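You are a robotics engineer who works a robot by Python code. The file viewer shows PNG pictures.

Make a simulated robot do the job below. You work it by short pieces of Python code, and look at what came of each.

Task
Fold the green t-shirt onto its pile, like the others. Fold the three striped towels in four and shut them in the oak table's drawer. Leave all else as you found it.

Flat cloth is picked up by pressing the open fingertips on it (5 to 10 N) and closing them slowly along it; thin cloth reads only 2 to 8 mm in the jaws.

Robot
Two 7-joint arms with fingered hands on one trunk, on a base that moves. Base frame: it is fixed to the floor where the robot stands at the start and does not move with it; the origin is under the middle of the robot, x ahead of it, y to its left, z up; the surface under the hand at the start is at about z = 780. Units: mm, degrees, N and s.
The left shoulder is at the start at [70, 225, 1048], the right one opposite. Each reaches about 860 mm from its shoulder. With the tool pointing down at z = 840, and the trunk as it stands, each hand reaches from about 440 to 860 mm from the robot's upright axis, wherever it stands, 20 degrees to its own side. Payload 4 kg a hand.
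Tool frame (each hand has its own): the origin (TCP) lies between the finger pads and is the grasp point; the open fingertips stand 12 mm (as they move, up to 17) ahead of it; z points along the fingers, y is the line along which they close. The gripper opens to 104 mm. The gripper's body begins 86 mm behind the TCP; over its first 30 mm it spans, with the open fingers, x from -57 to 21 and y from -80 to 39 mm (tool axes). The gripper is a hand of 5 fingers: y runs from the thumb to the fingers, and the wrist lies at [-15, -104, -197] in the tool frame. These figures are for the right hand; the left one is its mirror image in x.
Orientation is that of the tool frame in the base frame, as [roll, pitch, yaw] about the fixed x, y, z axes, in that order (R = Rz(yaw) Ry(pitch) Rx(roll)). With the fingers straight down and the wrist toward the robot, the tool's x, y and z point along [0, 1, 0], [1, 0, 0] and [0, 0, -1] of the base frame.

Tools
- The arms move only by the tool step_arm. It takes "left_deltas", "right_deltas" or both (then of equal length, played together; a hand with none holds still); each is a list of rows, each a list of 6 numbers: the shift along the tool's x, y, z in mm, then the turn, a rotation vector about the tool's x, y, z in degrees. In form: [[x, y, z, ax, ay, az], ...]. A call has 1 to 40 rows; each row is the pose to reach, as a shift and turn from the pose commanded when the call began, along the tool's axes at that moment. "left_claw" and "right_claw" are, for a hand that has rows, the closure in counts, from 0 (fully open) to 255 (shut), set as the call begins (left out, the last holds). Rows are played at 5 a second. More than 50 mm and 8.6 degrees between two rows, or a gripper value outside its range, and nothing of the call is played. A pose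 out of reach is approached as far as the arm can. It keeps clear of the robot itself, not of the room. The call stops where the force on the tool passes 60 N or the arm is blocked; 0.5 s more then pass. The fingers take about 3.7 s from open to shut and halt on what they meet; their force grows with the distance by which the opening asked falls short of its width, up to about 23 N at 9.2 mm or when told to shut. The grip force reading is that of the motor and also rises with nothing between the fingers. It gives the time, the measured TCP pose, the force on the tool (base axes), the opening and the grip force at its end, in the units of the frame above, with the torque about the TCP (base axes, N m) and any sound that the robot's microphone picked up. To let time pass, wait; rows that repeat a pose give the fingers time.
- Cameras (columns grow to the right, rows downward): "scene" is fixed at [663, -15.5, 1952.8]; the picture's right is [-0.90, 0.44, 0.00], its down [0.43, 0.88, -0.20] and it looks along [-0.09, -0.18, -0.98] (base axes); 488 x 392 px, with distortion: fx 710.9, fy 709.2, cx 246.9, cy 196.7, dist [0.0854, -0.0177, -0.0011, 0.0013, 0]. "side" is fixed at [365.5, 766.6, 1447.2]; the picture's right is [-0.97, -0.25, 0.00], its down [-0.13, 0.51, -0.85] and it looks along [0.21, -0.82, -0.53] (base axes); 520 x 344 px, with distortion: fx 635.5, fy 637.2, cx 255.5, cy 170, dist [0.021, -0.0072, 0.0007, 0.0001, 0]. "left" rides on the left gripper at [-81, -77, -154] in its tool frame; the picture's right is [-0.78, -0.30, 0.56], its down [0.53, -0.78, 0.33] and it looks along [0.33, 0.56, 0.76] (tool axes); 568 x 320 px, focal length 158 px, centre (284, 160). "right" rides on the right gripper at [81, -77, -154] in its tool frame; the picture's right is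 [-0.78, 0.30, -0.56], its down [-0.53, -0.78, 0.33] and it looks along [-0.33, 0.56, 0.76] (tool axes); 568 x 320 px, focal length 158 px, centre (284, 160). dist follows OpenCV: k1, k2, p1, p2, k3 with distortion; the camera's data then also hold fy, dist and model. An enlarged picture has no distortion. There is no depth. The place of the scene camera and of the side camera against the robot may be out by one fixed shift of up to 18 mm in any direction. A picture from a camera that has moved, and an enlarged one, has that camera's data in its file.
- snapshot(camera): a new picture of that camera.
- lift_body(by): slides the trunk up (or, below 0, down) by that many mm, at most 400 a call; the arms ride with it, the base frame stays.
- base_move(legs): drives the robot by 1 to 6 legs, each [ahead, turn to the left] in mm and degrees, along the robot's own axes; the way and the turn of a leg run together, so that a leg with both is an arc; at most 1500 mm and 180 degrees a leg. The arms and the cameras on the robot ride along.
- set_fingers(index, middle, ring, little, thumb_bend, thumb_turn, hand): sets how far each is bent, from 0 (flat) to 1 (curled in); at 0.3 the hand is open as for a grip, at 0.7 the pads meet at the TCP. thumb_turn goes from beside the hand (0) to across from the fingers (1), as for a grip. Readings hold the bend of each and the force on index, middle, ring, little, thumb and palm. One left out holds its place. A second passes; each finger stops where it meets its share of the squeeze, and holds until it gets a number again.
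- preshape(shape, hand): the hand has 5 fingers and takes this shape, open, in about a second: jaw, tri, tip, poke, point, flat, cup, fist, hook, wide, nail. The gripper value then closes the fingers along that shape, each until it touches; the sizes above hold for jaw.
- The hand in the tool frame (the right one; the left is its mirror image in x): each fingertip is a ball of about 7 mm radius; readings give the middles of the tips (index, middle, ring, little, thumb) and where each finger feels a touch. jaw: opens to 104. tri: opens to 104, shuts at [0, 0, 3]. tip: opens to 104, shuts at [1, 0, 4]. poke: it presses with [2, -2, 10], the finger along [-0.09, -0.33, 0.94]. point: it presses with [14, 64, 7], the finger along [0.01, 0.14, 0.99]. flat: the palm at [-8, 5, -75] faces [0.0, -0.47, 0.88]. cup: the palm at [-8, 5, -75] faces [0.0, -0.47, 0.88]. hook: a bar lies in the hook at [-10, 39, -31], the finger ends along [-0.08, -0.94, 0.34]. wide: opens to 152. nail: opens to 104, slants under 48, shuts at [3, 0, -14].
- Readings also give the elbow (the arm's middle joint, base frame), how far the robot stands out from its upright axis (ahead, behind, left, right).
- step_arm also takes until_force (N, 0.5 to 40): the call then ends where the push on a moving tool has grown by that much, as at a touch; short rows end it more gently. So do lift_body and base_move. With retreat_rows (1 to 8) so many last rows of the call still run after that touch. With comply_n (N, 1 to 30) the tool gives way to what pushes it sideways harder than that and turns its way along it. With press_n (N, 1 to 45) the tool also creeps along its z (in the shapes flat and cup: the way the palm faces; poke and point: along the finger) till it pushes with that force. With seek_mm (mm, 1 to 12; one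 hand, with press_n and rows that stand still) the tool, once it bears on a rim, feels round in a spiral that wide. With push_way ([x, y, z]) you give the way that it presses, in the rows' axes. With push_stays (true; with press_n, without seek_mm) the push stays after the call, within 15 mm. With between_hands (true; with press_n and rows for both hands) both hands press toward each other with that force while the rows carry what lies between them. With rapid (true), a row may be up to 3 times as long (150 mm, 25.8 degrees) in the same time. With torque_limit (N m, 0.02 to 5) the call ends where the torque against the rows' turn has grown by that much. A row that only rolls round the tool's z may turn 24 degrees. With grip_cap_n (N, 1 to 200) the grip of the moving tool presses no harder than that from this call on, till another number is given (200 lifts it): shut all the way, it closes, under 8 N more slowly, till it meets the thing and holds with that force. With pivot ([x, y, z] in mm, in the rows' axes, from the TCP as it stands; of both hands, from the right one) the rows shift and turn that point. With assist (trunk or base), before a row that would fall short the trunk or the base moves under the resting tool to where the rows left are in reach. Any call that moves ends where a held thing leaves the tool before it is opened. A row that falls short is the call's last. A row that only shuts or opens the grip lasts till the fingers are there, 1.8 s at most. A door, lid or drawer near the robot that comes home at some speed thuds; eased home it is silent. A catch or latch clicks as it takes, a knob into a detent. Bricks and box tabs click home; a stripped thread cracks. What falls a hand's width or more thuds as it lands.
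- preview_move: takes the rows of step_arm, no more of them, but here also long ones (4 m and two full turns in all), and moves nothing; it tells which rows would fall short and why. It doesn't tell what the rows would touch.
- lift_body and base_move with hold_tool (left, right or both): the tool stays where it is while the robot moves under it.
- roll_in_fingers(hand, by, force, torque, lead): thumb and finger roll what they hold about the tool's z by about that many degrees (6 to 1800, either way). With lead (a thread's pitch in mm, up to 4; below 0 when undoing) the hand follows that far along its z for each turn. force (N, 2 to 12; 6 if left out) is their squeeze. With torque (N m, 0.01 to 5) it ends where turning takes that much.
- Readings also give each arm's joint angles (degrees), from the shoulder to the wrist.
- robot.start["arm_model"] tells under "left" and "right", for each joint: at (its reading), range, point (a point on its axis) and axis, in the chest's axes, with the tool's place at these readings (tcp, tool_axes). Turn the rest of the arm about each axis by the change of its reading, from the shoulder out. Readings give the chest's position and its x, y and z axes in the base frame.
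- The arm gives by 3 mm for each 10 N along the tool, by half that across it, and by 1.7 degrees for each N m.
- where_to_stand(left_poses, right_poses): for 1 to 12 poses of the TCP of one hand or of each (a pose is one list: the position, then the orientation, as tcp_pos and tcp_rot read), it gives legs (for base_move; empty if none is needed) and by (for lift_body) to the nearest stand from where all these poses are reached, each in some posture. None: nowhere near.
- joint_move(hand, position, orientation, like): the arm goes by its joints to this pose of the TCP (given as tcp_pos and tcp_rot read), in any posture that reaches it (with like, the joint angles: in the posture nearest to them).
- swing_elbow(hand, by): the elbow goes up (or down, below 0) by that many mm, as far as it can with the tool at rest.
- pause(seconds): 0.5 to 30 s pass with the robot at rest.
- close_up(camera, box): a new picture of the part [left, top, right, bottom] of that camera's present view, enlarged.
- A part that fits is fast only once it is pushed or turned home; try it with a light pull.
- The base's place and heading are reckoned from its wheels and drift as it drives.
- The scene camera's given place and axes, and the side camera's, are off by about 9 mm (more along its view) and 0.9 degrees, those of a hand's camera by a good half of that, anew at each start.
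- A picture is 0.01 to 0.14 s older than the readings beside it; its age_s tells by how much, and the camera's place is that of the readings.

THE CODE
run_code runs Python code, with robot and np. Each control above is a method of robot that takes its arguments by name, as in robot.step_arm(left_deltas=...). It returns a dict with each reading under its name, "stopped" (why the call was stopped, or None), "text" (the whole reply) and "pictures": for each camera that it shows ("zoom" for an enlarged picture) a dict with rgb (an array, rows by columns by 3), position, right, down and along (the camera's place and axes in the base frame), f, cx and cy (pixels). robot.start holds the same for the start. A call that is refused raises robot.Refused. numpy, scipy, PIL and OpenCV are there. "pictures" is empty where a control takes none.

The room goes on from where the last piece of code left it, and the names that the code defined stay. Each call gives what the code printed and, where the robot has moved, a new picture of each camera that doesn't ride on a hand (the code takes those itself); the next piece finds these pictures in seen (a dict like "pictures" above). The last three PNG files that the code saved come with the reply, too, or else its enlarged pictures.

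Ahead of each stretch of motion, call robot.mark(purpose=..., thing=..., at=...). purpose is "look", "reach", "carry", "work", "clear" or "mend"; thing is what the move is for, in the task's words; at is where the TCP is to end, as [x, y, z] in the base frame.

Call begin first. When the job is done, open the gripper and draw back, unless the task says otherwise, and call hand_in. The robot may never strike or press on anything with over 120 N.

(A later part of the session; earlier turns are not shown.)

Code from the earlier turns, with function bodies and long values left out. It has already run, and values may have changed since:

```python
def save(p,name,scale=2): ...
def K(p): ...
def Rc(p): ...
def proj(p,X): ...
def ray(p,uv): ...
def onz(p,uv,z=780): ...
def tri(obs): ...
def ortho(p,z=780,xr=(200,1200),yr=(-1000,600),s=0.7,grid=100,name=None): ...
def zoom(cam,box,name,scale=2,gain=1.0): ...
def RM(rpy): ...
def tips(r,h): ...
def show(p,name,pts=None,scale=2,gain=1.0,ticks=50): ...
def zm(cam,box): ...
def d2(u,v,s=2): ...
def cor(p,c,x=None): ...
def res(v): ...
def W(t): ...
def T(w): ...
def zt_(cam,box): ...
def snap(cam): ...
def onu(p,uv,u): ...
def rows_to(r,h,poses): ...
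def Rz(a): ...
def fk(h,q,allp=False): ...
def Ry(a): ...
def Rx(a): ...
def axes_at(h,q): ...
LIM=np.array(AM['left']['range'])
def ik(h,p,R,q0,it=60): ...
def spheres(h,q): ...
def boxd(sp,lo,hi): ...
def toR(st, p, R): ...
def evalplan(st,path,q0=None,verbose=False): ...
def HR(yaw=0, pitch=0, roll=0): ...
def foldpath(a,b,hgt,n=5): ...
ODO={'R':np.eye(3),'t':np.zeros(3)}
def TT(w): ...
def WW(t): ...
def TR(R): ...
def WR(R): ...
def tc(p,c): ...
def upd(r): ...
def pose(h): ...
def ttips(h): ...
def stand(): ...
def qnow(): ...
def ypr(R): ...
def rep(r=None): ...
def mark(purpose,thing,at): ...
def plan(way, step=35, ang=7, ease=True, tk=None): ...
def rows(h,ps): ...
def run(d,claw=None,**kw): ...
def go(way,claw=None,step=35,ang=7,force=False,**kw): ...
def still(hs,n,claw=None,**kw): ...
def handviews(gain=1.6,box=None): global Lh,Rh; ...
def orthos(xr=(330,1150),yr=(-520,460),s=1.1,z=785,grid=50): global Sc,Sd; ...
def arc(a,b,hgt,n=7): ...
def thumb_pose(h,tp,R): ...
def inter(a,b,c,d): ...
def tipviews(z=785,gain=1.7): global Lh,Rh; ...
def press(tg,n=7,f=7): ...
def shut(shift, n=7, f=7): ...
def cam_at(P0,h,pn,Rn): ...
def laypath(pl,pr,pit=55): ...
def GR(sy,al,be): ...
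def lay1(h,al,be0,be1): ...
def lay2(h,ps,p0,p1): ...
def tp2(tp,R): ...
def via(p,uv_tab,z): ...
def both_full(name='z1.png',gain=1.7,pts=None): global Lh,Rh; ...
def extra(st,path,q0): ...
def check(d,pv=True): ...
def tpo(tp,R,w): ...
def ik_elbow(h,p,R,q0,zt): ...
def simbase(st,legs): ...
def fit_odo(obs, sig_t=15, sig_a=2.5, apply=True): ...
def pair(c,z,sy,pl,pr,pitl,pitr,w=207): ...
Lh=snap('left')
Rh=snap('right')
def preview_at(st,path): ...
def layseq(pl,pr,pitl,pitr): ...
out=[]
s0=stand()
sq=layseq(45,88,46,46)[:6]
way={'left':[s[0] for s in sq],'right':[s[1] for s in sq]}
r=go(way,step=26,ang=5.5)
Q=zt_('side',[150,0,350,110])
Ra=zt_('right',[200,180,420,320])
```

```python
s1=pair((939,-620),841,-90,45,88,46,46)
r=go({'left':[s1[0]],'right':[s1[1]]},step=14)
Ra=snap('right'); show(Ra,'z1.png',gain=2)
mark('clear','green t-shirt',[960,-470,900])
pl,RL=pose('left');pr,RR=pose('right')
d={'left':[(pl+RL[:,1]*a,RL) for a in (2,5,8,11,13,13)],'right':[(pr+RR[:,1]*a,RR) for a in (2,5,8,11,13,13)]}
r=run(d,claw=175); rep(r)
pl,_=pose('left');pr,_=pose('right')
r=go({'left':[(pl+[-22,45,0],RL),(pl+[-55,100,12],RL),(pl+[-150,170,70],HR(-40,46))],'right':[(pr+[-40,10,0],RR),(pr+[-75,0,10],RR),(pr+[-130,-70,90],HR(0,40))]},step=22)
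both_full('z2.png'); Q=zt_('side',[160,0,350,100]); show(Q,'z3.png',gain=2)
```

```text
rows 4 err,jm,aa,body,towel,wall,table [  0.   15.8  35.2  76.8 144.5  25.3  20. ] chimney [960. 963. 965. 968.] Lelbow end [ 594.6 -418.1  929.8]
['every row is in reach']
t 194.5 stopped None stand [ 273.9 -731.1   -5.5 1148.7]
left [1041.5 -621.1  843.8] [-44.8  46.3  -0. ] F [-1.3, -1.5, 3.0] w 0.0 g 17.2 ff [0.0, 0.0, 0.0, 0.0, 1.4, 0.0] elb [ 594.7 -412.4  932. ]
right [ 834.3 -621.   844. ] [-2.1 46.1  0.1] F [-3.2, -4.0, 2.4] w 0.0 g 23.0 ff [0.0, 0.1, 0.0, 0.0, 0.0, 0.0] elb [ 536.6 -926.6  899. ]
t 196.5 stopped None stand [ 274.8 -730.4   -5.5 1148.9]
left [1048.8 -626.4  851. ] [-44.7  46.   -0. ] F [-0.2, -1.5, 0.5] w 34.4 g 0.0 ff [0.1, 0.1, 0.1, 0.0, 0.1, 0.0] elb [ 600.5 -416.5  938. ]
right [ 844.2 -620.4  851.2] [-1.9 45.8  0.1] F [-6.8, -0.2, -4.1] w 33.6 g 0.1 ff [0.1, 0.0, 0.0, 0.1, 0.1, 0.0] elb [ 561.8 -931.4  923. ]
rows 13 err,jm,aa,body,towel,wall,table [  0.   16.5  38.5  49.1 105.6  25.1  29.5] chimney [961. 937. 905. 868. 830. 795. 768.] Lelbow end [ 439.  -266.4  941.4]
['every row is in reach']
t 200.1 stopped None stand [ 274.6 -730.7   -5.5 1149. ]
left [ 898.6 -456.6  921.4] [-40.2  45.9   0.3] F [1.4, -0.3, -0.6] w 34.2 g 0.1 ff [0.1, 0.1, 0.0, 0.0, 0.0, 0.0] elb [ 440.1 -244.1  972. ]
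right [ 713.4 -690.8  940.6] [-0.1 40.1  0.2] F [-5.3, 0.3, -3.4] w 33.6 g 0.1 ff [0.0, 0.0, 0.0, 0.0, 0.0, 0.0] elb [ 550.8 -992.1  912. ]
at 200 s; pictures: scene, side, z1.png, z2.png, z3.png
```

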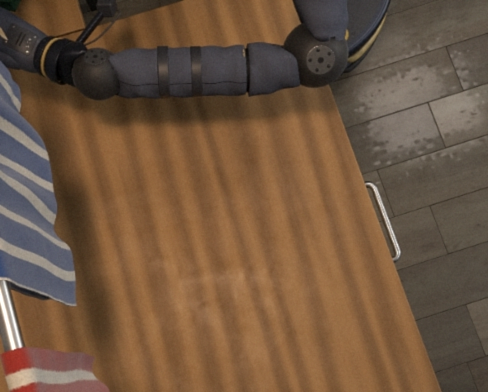

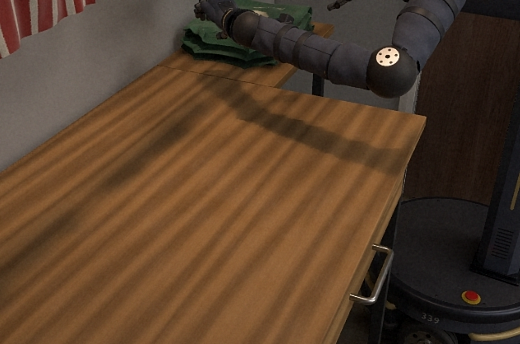

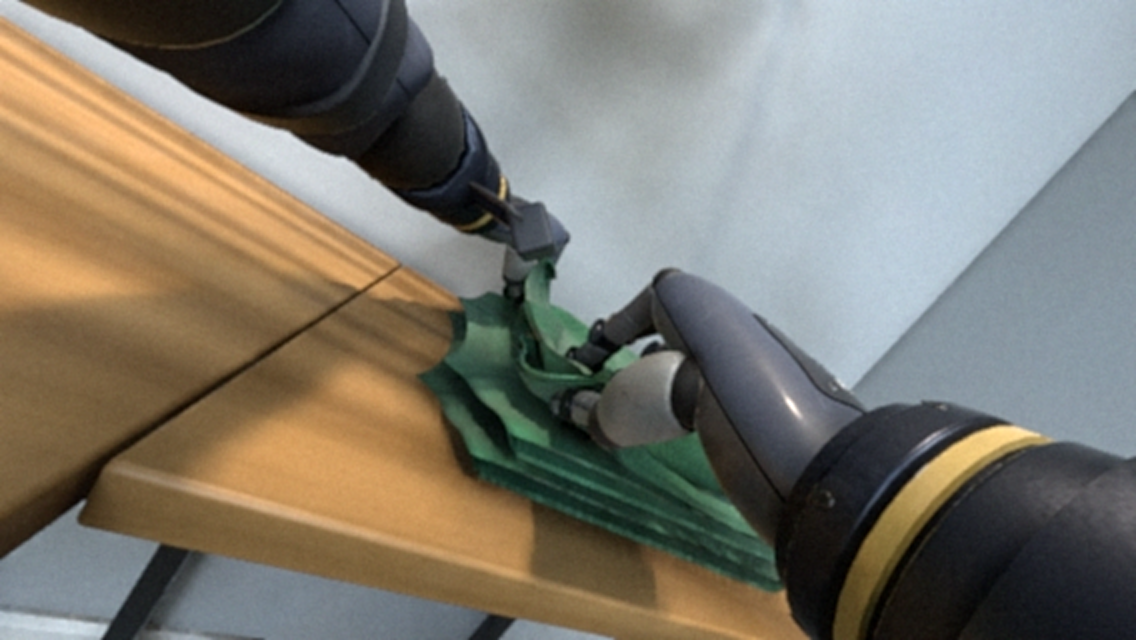

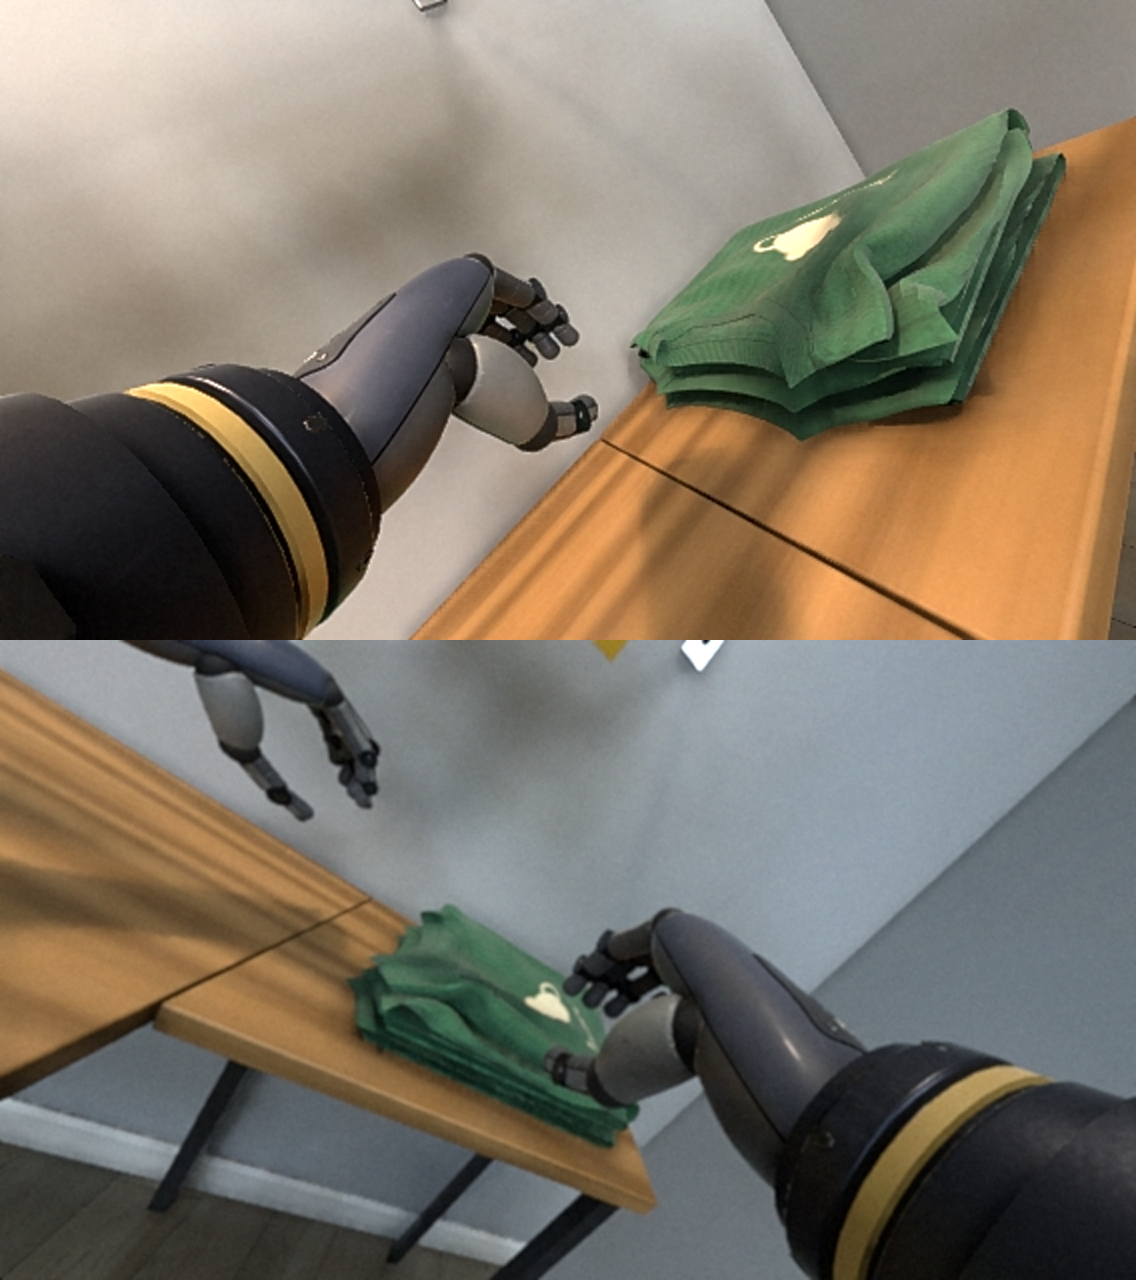

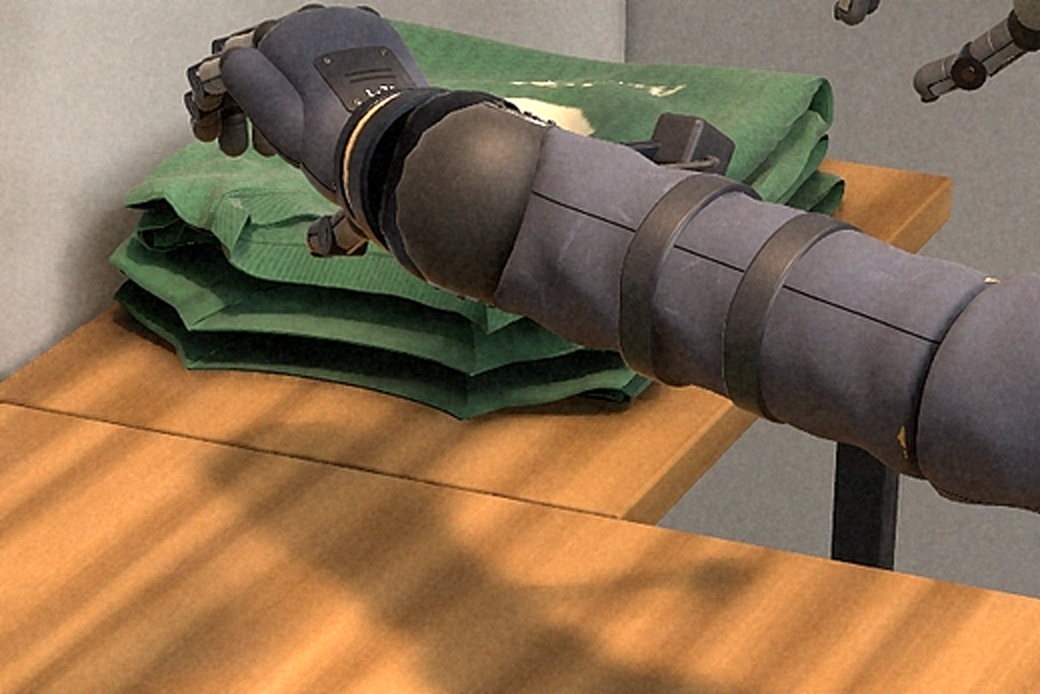

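```python
La=zt_('left',[305,45,545,225]); Ra=zt_('right',[165,120,325,260])
show(La,'z1.png',gain=1.9);show(Ra,'z2.png',gain=1.9)
```

```text
at 200 s; pictures: z1.png, z2.png
```

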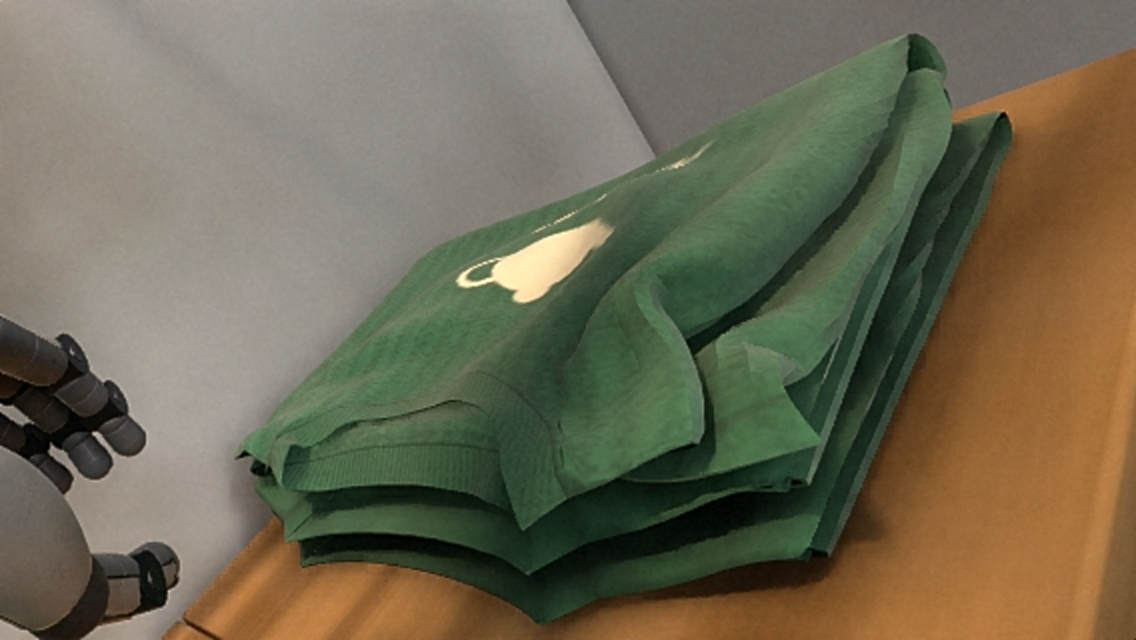

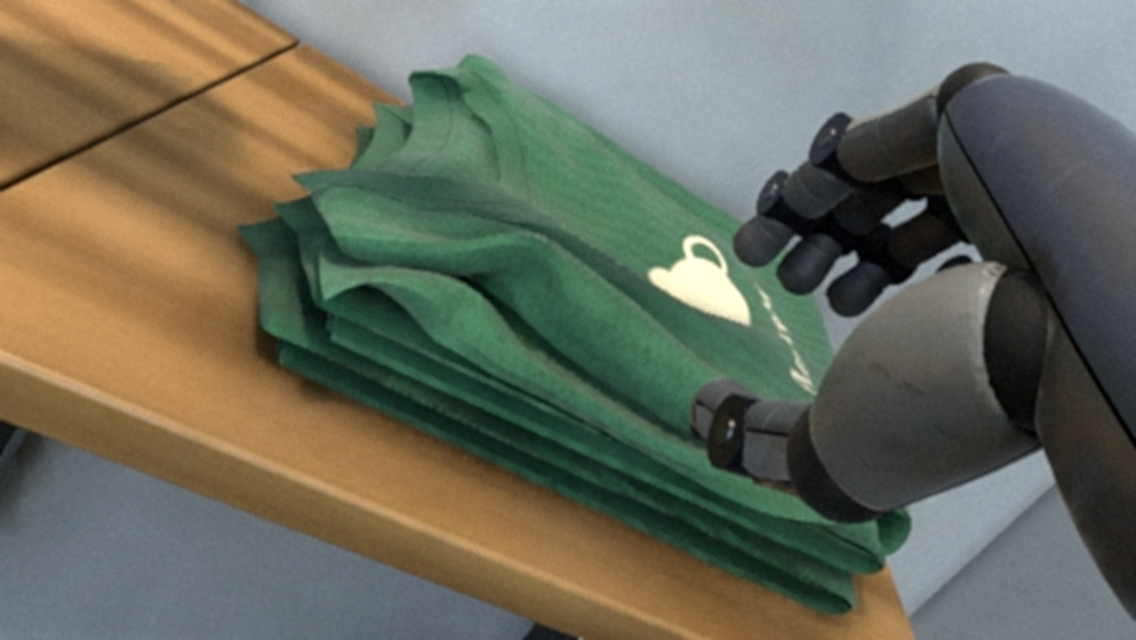

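```python
for n,a,b in [('ridge',(640,265),(545,238)),('shoulder',(702,442),(340,255)),('knob',(524,296),(658,277)),('collar near',(524,530),(292,177)),('hem corner',(820,443),(322,300)),('handle',(458,283),(690,238)),('far shoulder',(237,457),(470,55))]:
    print(n,tri([(La,d2(*a)),(Ra,d2(*b))]))
print('fold corner',tri([(La,d2(915,35)),(Q,d2(822,75))]))
```

```text
ridge (array([ 841.4, -655.4,  869.2]), [0.7357932603430539, 0.7357932603431407])
shoulder (array([ 819.3, -592.9,  831.1]), [1.4592997966147574, 1.4592997966146364])
knob (array([ 942. , -741.6,  835.3]), [0.8577924774974343, 0.8577924774971567])
collar near (array([ 862.8, -557.4,  823.1]), [0.3923763420345364, 0.39237634203474425])
hem corner (array([ 797.3, -597.3,  825.8]), [1.1063085942289923, 1.1063085942292423])
handle (array([ 984.9, -756.7,  852. ]), [1.1452626728914916, 1.1452626728909387])
far shoulder (array([1054. , -578.1,  850.6]), [0.5407544431820906, 0.5407544431820359])
fold corner (array([ 807.4, -838. ,  863.4]), [2.5132738227107825, 2.5132738227109073])
at 200 s; pictures: none, as the robot has not moved
```

```python
mark('work','green t-shirt',[790,-640,846])
Rs=HR(5,14)
way={'right':[([830,-672,905],HR(3,22)),([878,-660,880],Rs),([876,-656,851],Rs),([835,-648,847],Rs),([800,-642,843],Rs),([770,-640,848],Rs),([700,-690,920],HR(0,30))]}
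r=go(way,claw=232,step=22)
La=zt_('left',[305,45,545,225]); Ra=zt_('right',[165,100,345,260])
show(La,'z1.png',gain=1.9);show(Ra,'z2.png',gain=1.9)
```

```text
rows 22 err,jm,aa,body,towel,wall,table [  0.    9.4 110.7  52.8 102.2 170.2  47.9] chimney [750. 755. 760. 764. 768. 772. 776. 779.] Lelbow end [ 440.1 -278.5  928.5]
['every row is in reach']
t 204.9 stopped None stand [ 274.8 -730.5   -5.5 1148.7]
left [ 899.1 -456.7  920.9] [-40.3  45.9   0.2] F [0.6, 0.5, -0.6] w 34.2 g 0.0 ff [0.0, 0.0, 0.0, 0.0, 0.1, 0.0] elb [ 441.3 -244.9  971. ]
right [ 699.9 -689.6  920.1] [ 0.1 29.9 -0.3] F [-4.6, 0.5, -1.6] w 10.0 g 0.1 ff [0.0, 0.1, 0.1, 0.1, 0.1, 0.1] elb [ 555.9 -986.2  916. ]
at 205 s; pictures: scene, side, z1.png, z2.png
```

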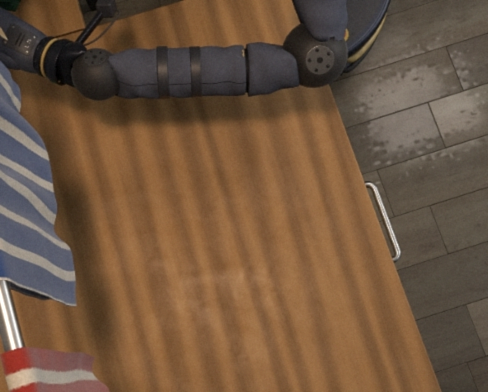

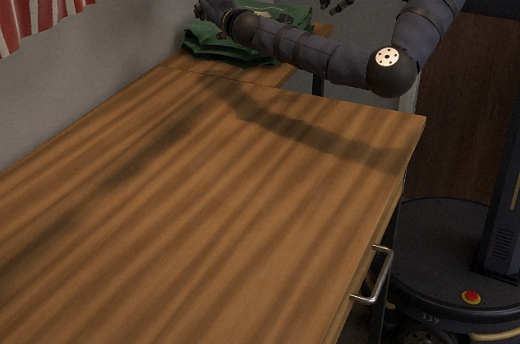

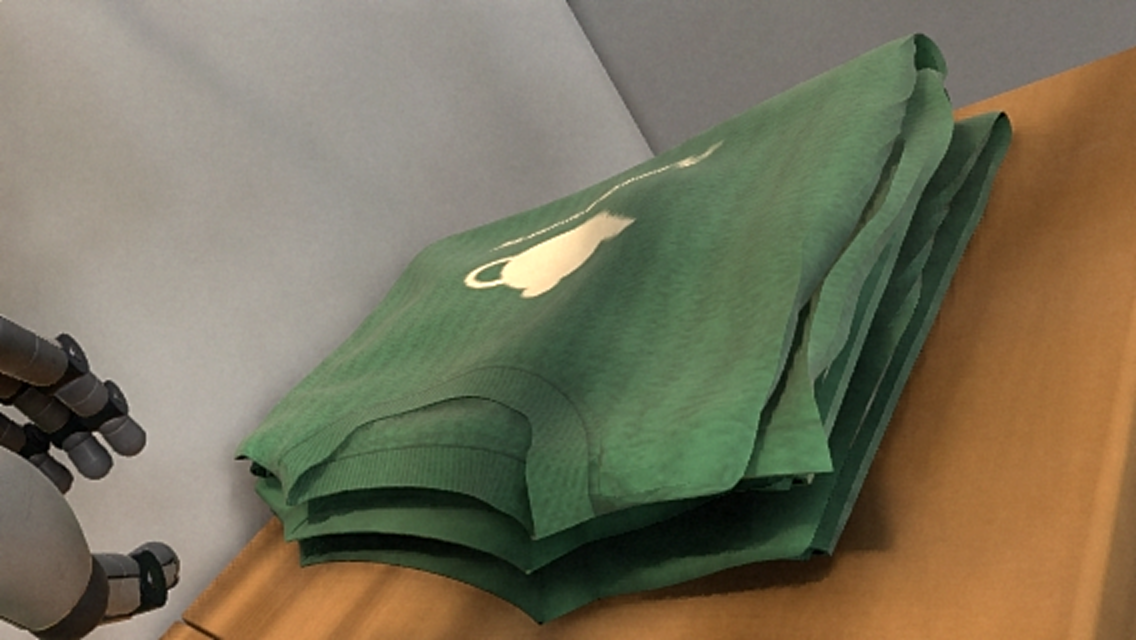

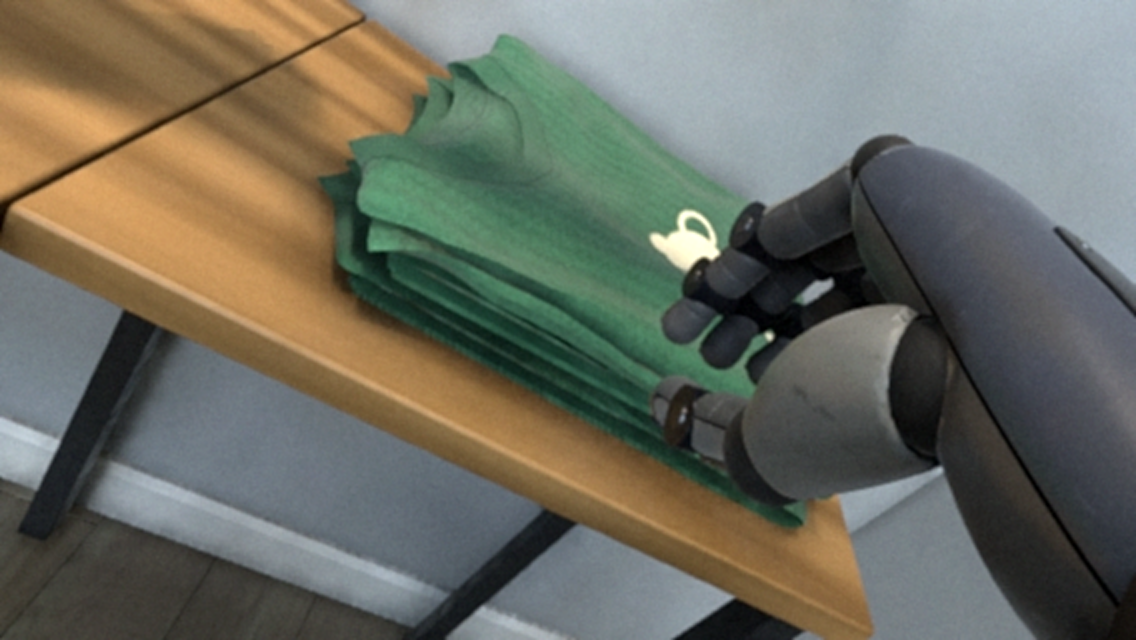

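```python
TOW={}
def towel_grip(vl,vr,pit,yl=0,yr=0,u=826,z=1150):
    return {'left':[([u-120,vl,z-170],HR(yl,70)),([u-60,vl,z-110],HR(yl,(70+pit)/2)),([u-10,vl,z-60],HR(yl,pit)),([u,vl,z],HR(yl,pit))],
            'right':[([u-120,vr,z-170],HR(yr,70)),([u-60,vr,z-110],HR(yr,(70+pit)/2)),([u-10,vr,z-60],HR(yr,pit)),([u,vr,z],HR(yr,pit))]}
s0=stand()
for hd in (15,30,40):
  for cz in (1050,1149):
    for pit in (125,140):
      for yl,yr in ((0,0),(0,20)):
        st=(s0[0],s0[1],hd,cz); pa=towel_grip(-345,-582,pit,yl,yr)
        e=evalplan(st,pa,qnow()); print(hd,cz,pit,yl,yr,e,preview_at(st,pa) if e[0]<3 else '')
Sd=snap('side'); Q=zt_('side',[390,170,520,344]); show(Q,'z1.png',gain=2.5)
```

```text
15 1050 125 0 0 [  0.4   6.9  23.   57.6 146.4 272.8  -8.1] ['every row is in reach']
15 1050 125 0 20 [  0.4   8.3  58.3  56.1 144.9 271.8  -8.1] ['every row is in reach']
15 1050 140 0 0 [  0.4   6.9  23.   57.6 155.5 258.1 -13.2] ['every row is in reach']
15 1050 140 0 20 [  0.4   8.3  44.9  56.1 154.  257.8 -13.2] ['every row is in reach']
15 1149 125 0 0 [  0.2   5.   23.   70.3 146.4 272.8  14.7] ['every row is in reach']
15 1149 125 0 20 [  0.1   7.1  58.3  70.3 144.9 270.6  14.7] ['every row is in reach']
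15 1149 140 0 0 [  0.3   5.   23.   74.1 155.5 258.1 -13.2] ['every row is in reach']
15 1149 140 0 20 [  0.3   6.3  44.9  74.1 154.  257.8 -13.2] ['every row is in reach']
30 1050 125 0 0 [  0.1   7.4  23.   68.8 146.4 272.8   6.2] ['every row is in reach']
30 1050 125 0 20 [  3.6   3.   58.3  49.5 144.9 271.8   7.2] 
30 1050 140 0 0 [  0.1   7.4  23.   68.8 155.5 258.1 -13.2] ['every row is in reach']
30 1050 140 0 20 [  3.6   3.   44.9  49.5 154.  257.8 -13.2] 
30 1149 125 0 0 [  0.2   3.   23.   68.2 146.4 272.8  27.6] ['every row is in reach']
30 1149 125 0 20 [  0.2   3.   58.3  68.2 144.9 271.8  20.7] ['every row is in reach']
30 1149 140 0 0 [  0.3   3.   22.9  62.6 155.5 258.1 -13.2] ['every row is in reach']
30 1149 140 0 20 [  0.3   3.   44.7  62.6 154.  257.8 -13.2] ['every row is in reach']
40 1050 125 0 0 [  0.4   6.1  23.   66.8 146.4 272.8  -8. ] ['every row is in reach']
40 1050 125 0 20 [ 26.4   3.   57.5  49.5 144.9 271.8  -8. ] 
40 1050 140 0 0 [  0.4   6.1  22.9  66.8 155.5 258.1 -13.2] ['every row is in reach']
40 1050 140 0 20 [ 26.4   3.   44.7  49.5 154.  257.8 -13.2] 
40 1149 125 0 0 [  0.4   4.3  22.8  85.4 146.4 272.8  27.8] ['every row is in reach']
40 1149 125 0 20 [  0.4   4.1  58.   57.2 144.9 271.8  20.7] ['every row is in reach']
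40 1149 140 0 0 [ 27.1   4.3  18.2  85.4 154.4 258.1 -13.2] 
40 1149 140 0 20 [ 27.1   4.1  30.1  57.2 154.  257.8 -13.2]
at 205 s; pictures: scene, side, z1.png
```

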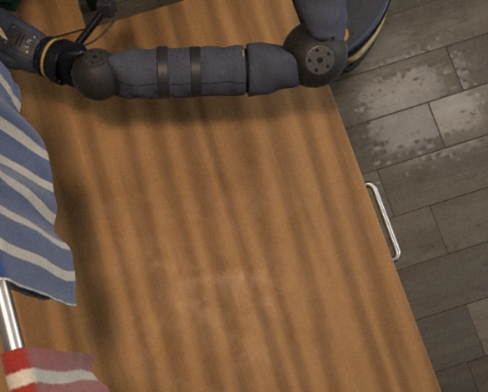

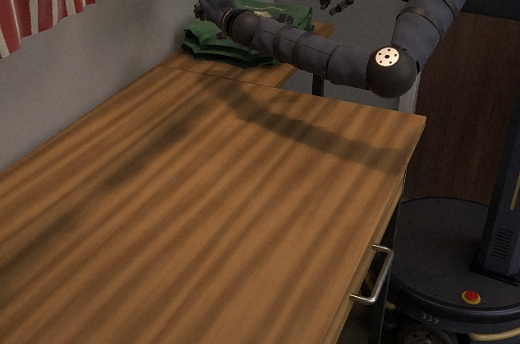

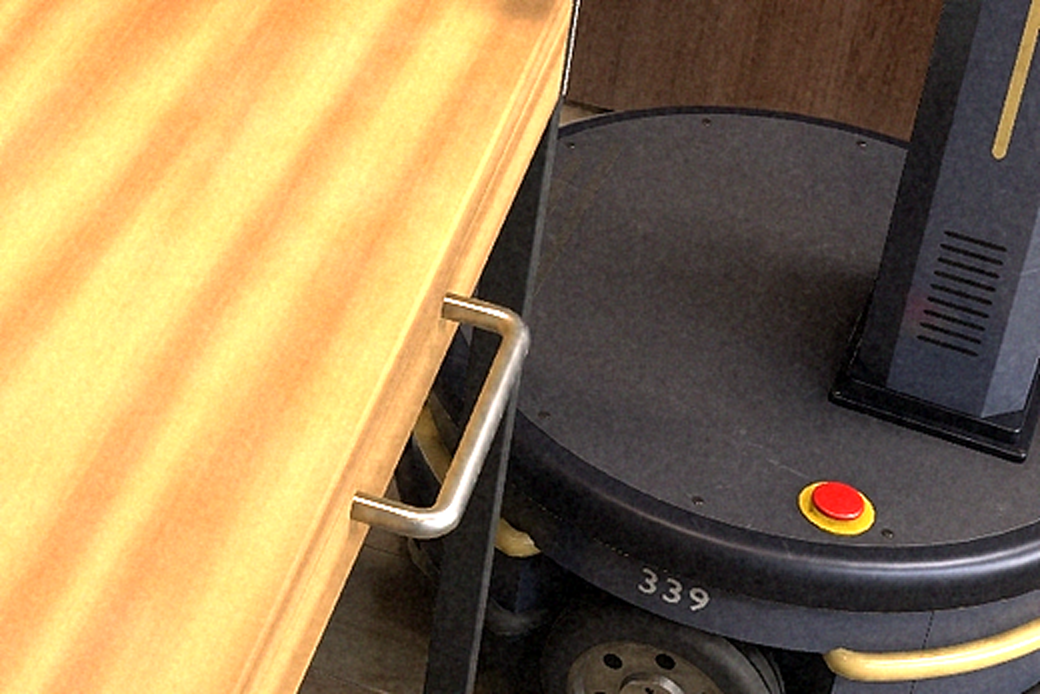

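```python
print(stand(), ODO)
Sc=snap('scene'); Sd=snap('side')
show(Sc,'a.png'); show(Sd,'b.png')
```

```text
(np.float64(274.78888771584326), np.float64(-730.5403593190717), np.float64(-5.536622998078141), np.float64(1148.7)) {'R': array([[ 1., -0.,  0.],
       [ 0.,  1.,  0.],
       [ 0.,  0.,  1.]]), 't': array([7.7, 6.6, 0. ])}
at 205 s; pictures: a.png, b.png
```

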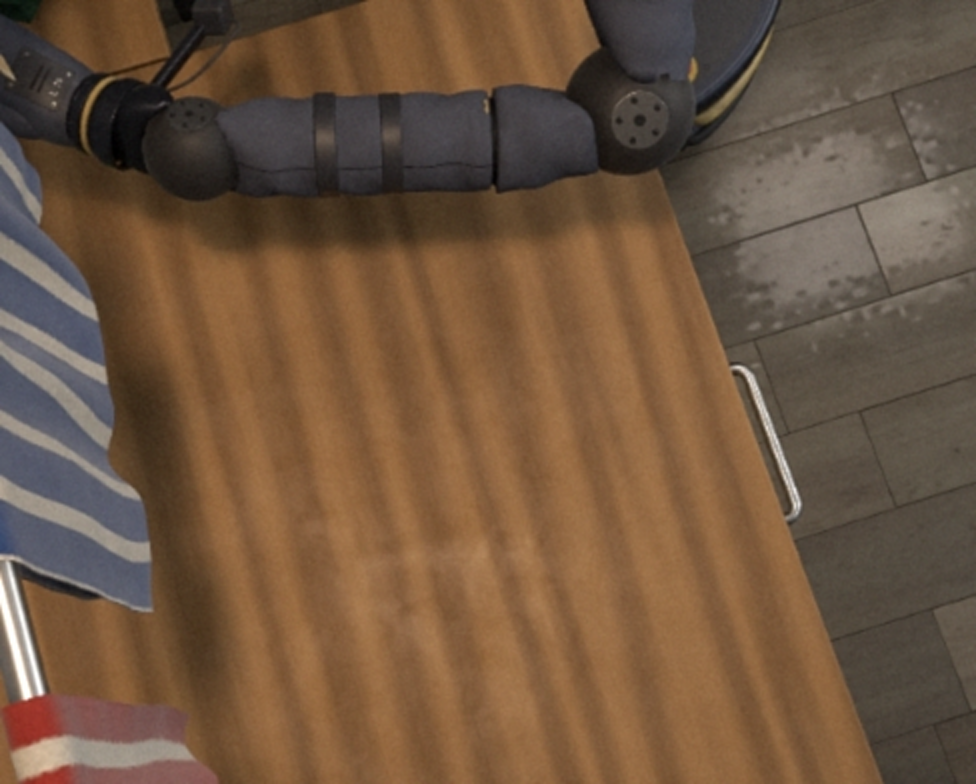

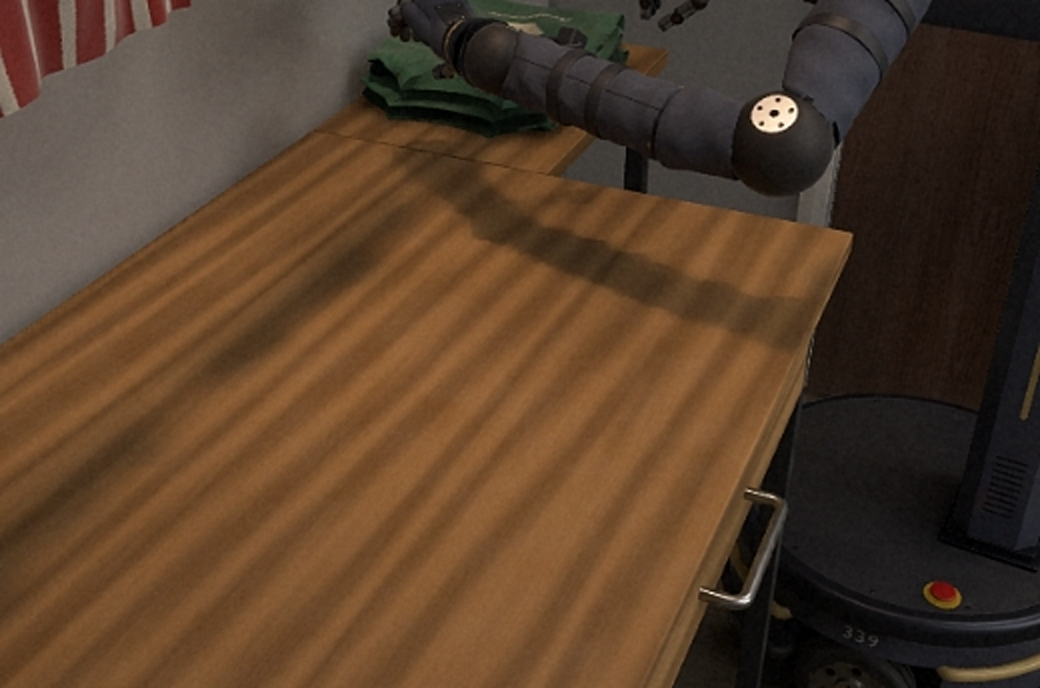

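```python
print(LIM)
both_full('z1.png')
```

```text
[[ -66.  170.]
 [ -23.  147.]
 [-147.  147.]
 [   2.  144.]
 [-164.  164.]
 [-115.  115.]
 [-172.  172.]]
at 205 s; pictures: z1.png
```

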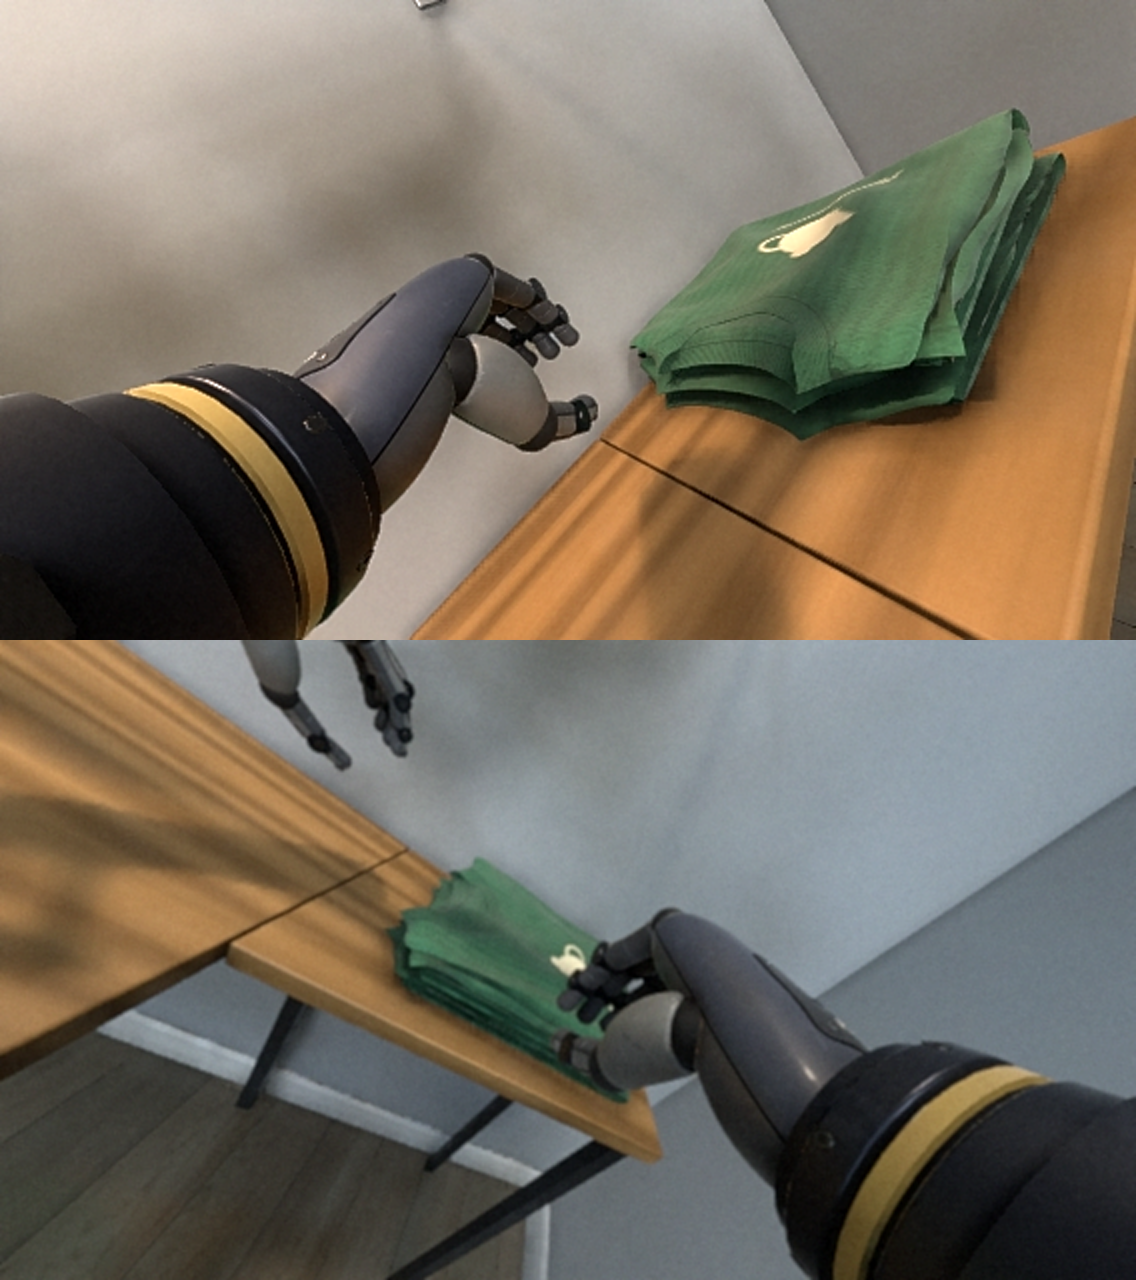

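```python
def zt(R): return R[:,2]
def grip_way(vl,vr,pit,yl=0,yr=0,u=828,z=1156,back=95):
    o={}
    for h,v,y in(('left',vl,yl),('right',vr,yr)):
        R=HR(y,pit); p=np.array([u,v,z],float); o[h]=[(p-back*R[:,2],R),(p,R)]
    return o
def pile_clear(st,path,q0):
    q=dict(q0); m=1e3
    for i in range(len(path['left'])):
        for h in path:
            p,R=toR(st,*path[h][i]); q[h],e=ik(h,p,R,q[h]); s=spheres(h,q[h]); s[:,:3]=s[:,:3]@Rz(st[2]).T+[st[0],st[1],st[3]]
            m=min(m,boxd(s,[797,-905,781],[1085,-555,865]))
    return m,q
s0=stand()
for hd in(-5.5,5,15):
  for cz in(1149,1220):
    for pit in(125,135):
      for yl,yr in((0,0),(0,15)):
        st=(s0[0],s0[1],hd,cz)
        w=grip_way(-342,-572,pit,yl,yr)
        path={h:[(w[h][0][0]-[40,0,20],HR(0,80))]+w[h] for h in w}
        e=evalplan(st,path,qnow()); m,q=pile_clear(st,path,qnow())
        print(hd,cz,pit,yl,yr,np.round(e),round(m),np.round(q['right']),np.round(q['left']))
```

```text
-5.5 1149 125 0 0 [  0.   5.  16.  30. 140. 271.  31.] 61 [ 68. -18. -98.  57. -90. -97. 110.] [  28.   -6.   51.   98.  137.  -59. -122.]
-5.5 1149 125 0 15 [  0.   6.  36.  33. 139. 270.  31.] 57 [ 69. -13. -99.  61. -91. -93. 125.] [  28.   -6.   51.   98.  137.  -59. -122.]
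-5.5 1149 135 0 0 [  6.   3.  16.  42. 145. 261.  31.] 34 [  63.  -20.  -90.   46. -108.  -96.  118.] [  34.   -7.   54.   89.  142.  -71. -128.]
-5.5 1149 135 0 15 [  0.   3.  34.  45. 145. 261.  26.] 28 [  68.  -20.  -99.   45.  -98. -100.  134.] [  34.   -7.   54.   89.  142.  -71. -128.]
-5.5 1220 125 0 0 [  3.   3.  16.  59. 139. 271.  67.] 64 [  54.  -20.  -90.   46. -107.  -95.  118.] [  24.   -6.   52.   89.  143.  -69. -129.]
-5.5 1220 125 0 15 [  0.   6.  36.  62. 139. 270.  67.] 57 [  61.  -17. -101.   49.  -96.  -98.  132.] [  24.   -6.   52.   89.  143.  -69. -129.]
-5.5 1220 135 0 0 [ 22.   3.  16.  76. 144. 261.  40.] 38 [  52.  -20.  -83.   39. -121.  -96.  123.] [  30.   -5.   55.   79.  147.  -81. -133.]
-5.5 1220 135 0 15 [ 12.   3.  33.  78. 142. 261.  26.] 36 [  55.  -20.  -88.   38. -116.  -98.  140.] [  30.   -5.   55.   79.  147.  -81. -133.]
5 1149 125 0 0 [  0.   7.  16.  55. 140. 271.  33.] 61 [ 66.  -3. -93.  70. -94. -96. 102.] [  31.  -11.   39.   91.  136.  -60. -128.]
5 1149 125 0 15 [  0.   7.  36.  56. 139. 270.  33.] 57 [ 68.   1. -95.  74. -94. -93. 116.] [  31.  -11.   39.   91.  136.  -60. -128.]
5 1149 135 0 0 [  0.   5.  16.  67. 146. 261.  33.] 30 [  68.   -6.  -97.   59.  -99. -102.  108.] [  37.  -12.   43.   81.  142.  -73. -134.]
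5 1149 135 0 15 [  0.   6.  34.  68. 145. 261.  25.] 28 [  68.   -3.  -96.   62. -101. -100.  123.] [  37.  -12.   43.   81.  142.  -73. -134.]
5 1220 125 0 0 [  0.   5.  16.  74. 140. 271.  67.] 61 [  60.   -6.  -97.   60.  -97. -102.  108.] [  28.  -10.   41.   82.  142.  -70. -134.]
5 1220 125 0 15 [  0.   6.  36.  74. 139. 270.  67.] 57 [ 62.  -2. -98.  64. -97. -99. 122.] [  28.  -10.   41.   82.  142.  -70. -134.]
5 1220 135 0 0 [  0.   3.  16.  77. 146. 261.  33.] 30 [  58.  -10.  -91.   46. -110. -105.  116.] [  34.  -10.   44.   70.  145.  -83. -138.]
5 1220 135 0 15 [  0.   3.  34.  77. 145. 261.  26.] 28 [  59.   -7.  -94.   49. -107. -104.  130.] [  34.  -10.   44.   70.  145.  -83. -138.]
15 1149 125 0 0 [  0.   6.  16.  64. 140. 271.  39.] 61 [ 63.  10. -88.  82. -98. -95.  95.] [  34.  -16.   30.   82.  137.  -62. -133.]
15 1149 125 0 15 [  0.   6.  36.  64. 139. 270.  39.] 57 [ 64.  15. -90.  85. -97. -92. 110.] [  34.  -16.   30.   82.  137.  -62. -133.]
15 1149 135 0 0 [  0.   6.  16.  67. 146. 261.  33.] 30 [  65.    9.  -91.   73. -104. -100.  100.] [  40.  -16.   34.   70.  142.  -76. -140.]
15 1149 135 0 15 [  0.   6.  34.  67. 145. 261.  25.] 28 [  65.   12.  -90.   75. -105.  -98.  116.] [  40.  -16.   34.   70.  142.  -76. -140.]
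15 1220 125 0 0 [  0.   5.  16.  68. 140. 271.  67.] 61 [  57.    8.  -91.   72. -102. -101.  101.] [  31.  -14.   31.   72.  142.  -72. -139.]
15 1220 125 0 15 [  0.   5.  36.  68. 139. 270.  67.] 57 [  59.   12.  -93.   76. -101.  -99.  115.] [  31.  -14.   31.   72.  142.  -72. -139.]
15 1220 135 0 0 [  0.   3.  16.  73. 146. 261.  33.] 30 [  56.    5.  -88.   62. -112. -104.  107.] [  38.  -13.   35.   59.  145.  -86. -144.]
15 1220 135 0 15 [  0.   4.  34.  73. 145. 261.  25.] 28 [  58.    8.  -90.   64. -110. -103.  122.] [  38.  -13.   35.   59.  145.  -86. -144.]
at 205 s; pictures: none, as the robot has not moved
```

```python
Rl,Rr=HR(-5,128),HR(14,128)
way={'left':[([790,-410,965],HR(-25,70)),([735,-342,1105],Rl)],
     'right':[([690,-655,985],HR(6,65)),([735,-572,1105],Rr)]}
d=plan(way); print(check(d)); print(pile_clear(stand(),d,qnow()))
evalplan(stand(),{h:d[h][::3] for h in d},qnow(),verbose=True)
w2={'left':way['left']+[([828,-342,1156],Rl)],'right':way['right']+[([828,-572,1156],Rr)]}
d2_=plan(w2); print(check(d2_)); print(pile_clear(stand(),d2_,qnow()))
print(qnow())
```

```text
rows 16 err,jm,aa,body,towel,wall,table [  0.1   6.4  43.7  16.9 223.2 189.6   3.6] chimney [741. 747. 790. 859. 866. 873. 887. 904.] Lelbow end [ 480.3 -576.1  845. ]
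['every row is in reach']
True
(np.float64(96.22372562099068), {'left': array([  19.8,  -12. ,   60.4,  105.2,  141.9,  -70. , -112. ]), 'right': array([  50.7,  -10.2,  -91.2,   72.1, -115.1,  -89.4,  115.4])})
[  0.   6. 167.  41. 296. 190. 122.] {'left': array([  1.,  55.,  -1.,  99., 125., -26., -70.]), 'right': array([  43.,    4.,  -84.,  125.,  -28., -109.,   68.])}
[  0.  11. 152.  17. 288. 239.  86.] {'left': array([-17.,  40.,  20., 110., 128., -27., -81.]), 'right': array([  44.,    4.,  -92.,  124.,  -46., -104.,   70.])}
[  0.  18. 137.  35. 286. 240.  47.] {'left': array([-18.,  19.,  33., 114., 132., -37., -93.]), 'right': array([ 45.,   4., -99., 118., -66., -97.,  76.])}
[  0.  23. 115.  88. 274. 253.  10.] {'left': array([  -8.,    3.,   43.,  112.,  140.,  -52., -106.]), 'right': array([  48.,    1., -101.,  106.,  -83.,  -92.,   87.])}
[  0.  18.  76.  89. 250. 268.   5.] {'left': array([   3.,   -5.,   50.,  108.,  145.,  -61., -113.]), 'right': array([  52.,   -4., -100.,   90.,  -98.,  -91.,  101.])}
[  0.  12.  44.  81. 223. 277.  25.] {'left': array([  15.,   -9.,   55.,  105.,  148.,  -67., -117.]), 'right': array([  56.,  -11.,  -98.,   72., -108.,  -95.,  113.])}
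rows 19 err,jm,aa,body,towel,wall,table [  0.1   6.4  43.3  16.9 140.9 189.8   2.5] chimney [741. 764. 857. 863. 883. 918. 966.] Lelbow end [ 557.2 -561.7  883.4]
['every row is in reach']
True
(np.float64(47.556220142256024), {'left': array([  34.4,   -8.1,   57.2,   94.6,  131.9,  -67.2, -114.9]), 'right': array([  59.7,  -15. ,  -84.8,   56.5, -109.7,  -86.2,  128. ])})
{'left': [9.1, 56.9, -9.1, 95.0, 123.7, -27.9, -67.0], 'right': [44.7, 3.8, -82.4, 123.8, -22.1, -110.3, 69.5]}
at 205 s; pictures: scene, side
```

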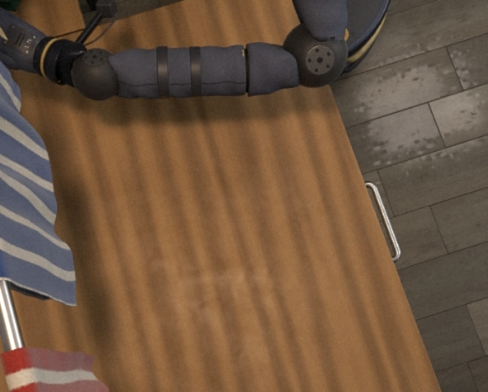

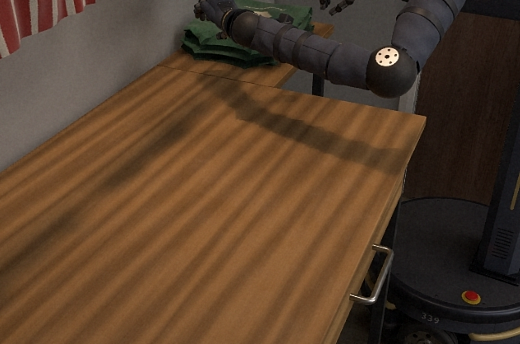

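```python
def simplan(st,start,way,**k):
    # plan from assumed poses
    global pose
    old=pose
    try:
        pose=lambda h:start[h]
        return plan(way,**k)
    finally: pose=old
s0=stand()
for dz in(50,70,90):
  for hd in(-5.5,2):
    st=(s0[0],s0[1],hd,s0[3]+dz)
    Q=Rz(hd-s0[2]); c=np.array([s0[0],s0[1],0])
    start={h:(Q@(pose(h)[0]-c)+c+[0,0,dz],Q@pose(h)[1]) for h in('left','right')}
    for pit in(122,128):
        Rl,Rr=HR(-5,pit),HR(14,pit)
        w2={'left':[([790,-400,1025],HR(-25,70)),([735,-342,1105],Rl),([830,-342,1158],Rl)],'right':[([700,-650,1035],HR(6,65)),([735,-572,1105],Rr),([830,-572,1158],Rr)]}
        d=simplan(st,start,w2); print(dz,hd,pit,np.round(evalplan(st,d,qnow())),preview_at(st,d))
```

```text
50 -5.5 122 [  0.   7.  48.  25. 135. 189.  45.] ['every row is in reach']
50 -5.5 128 [  0.   5.  43.  24. 139. 190.  44.] ['every row is in reach']
50 2 122 [  0.   6.  48.  27. 135. 225.  48.] ['every row is in reach']
50 2 128 [  0.   6.  43.  27. 139. 225.  47.] ['every row is in reach']
70 -5.5 122 [  0.   7.  48.  28. 135. 189.  64.] ['every row is in reach']
70 -5.5 128 [  0.   4.  43.  28. 139. 190.  63.] ["right hand would fall short: row 19 (row 19: the arm would meet the robot's body; short by 19.0 mm and 0.0 degrees; the last pose is in reach with the"]
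70 2 122 [  0.   6.  48.  31. 135. 225.  67.] ['every row is in reach']
70 2 128 [  0.   6.  43.  31. 139. 225.  65.] ['every row is in reach']
90 -5.5 122 [  0.   7.  48.  32. 135. 189.  76.] ['every row is in reach']
90 -5.5 128 [  2.   3.  42.  32. 138. 190.  65.] ["right hand would fall short: row 17, 18, 19 (row 17: the arm would meet the robot's body; short by 17.0 mm and 0.0 degrees; the last pose is in reach "]
90 2 122 [  0.   7.  48.  34. 135. 225.  76.] ['every row is in reach']
90 2 128 [  0.   7.  43.  34. 139. 225.  65.] ['every row is in reach']
at 205 s; pictures: scene, side
```

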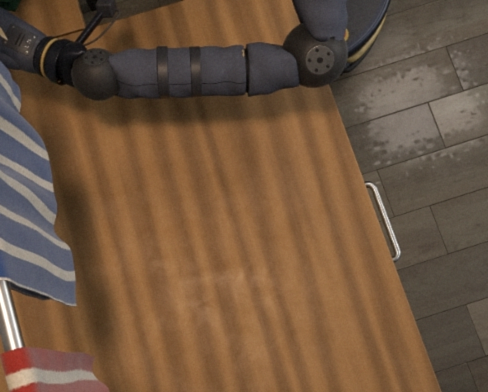

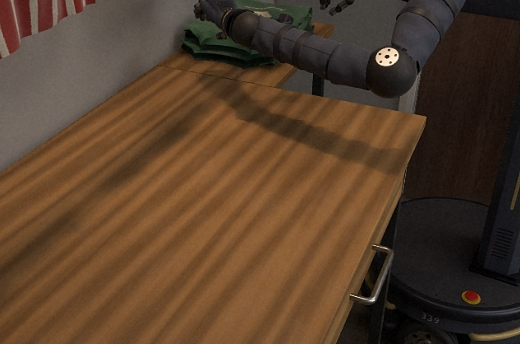

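```python
mark('reach','yellow striped towel',[830,-457,1158])
r=upd(robot.lift_body(by=55)); rep(r)
Rl,Rr=HR(-5,124),HR(14,124)
way={'left':[([790,-400,1030],HR(-25,70)),([735,-342,1108],Rl)],'right':[([700,-650,1040],HR(6,65)),([735,-572,1108],Rr)]}
r=go(way,claw=46,step=40,ang=7.5)
both_full('z1.png',gain=1.4,pts=[(827,-320,1131),(828,-582,1130),(849,-329,1184),(849,-595,1184)])
```

```text
t 206.1 stopped None stand [ 275.1 -730.5   -5.5 1203.8]
left [ 899.6 -456.8  975.3] [-40.2  45.8   0.2] F [0.3, -0.1, -1.1] w 34.2 g 0.0 ff [0.1, 0.0, 0.1, 0.0, 0.0, 0.1] elb [ 441.1 -243.9 1028. ]
right [ 700.8 -689.8  974.5] [ 0.  29.8 -0.3] F [-4.8, -1.7, -3.0] w 10.0 g 0.0 ff [0.0, 0.1, 0.1, 0.0, 0.0, 0.0] elb [ 555.9 -986.2  971. ]
rows 14 err,jm,aa,body,towel,wall,table [  0.1   6.7  47.1  23.8 218.3 191.2  50.1] chimney [738. 745. 795. 857. 860. 873. 893.] Lelbow end [ 456.9 -574.   891.8]
['every row is in reach']
t 209.5 stopped None stand [ 274.4 -730.7   -5.5 1203.8]
left [ 734.8 -341.4 1108.1] [ -5.  123.9  -0.1] F [0.1, 0.2, -0.4] w 86.0 g 0.1 ff [0.1, 0.0, 0.0, 0.1, 0.1, 0.0] elb [ 390.1 -509.3  874. ]
right [ 733.1 -571.9 1108.8] [ 14.  124.3  -0.2] F [-9.9, -1.7, -3.5] w 87.0 g 0.1 ff [0.1, 0.0, 0.0, 0.0, 0.1, 0.0] elb [ 560.3 -905.3  981. ]
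at 210 s; pictures: scene, side, z1.png
```

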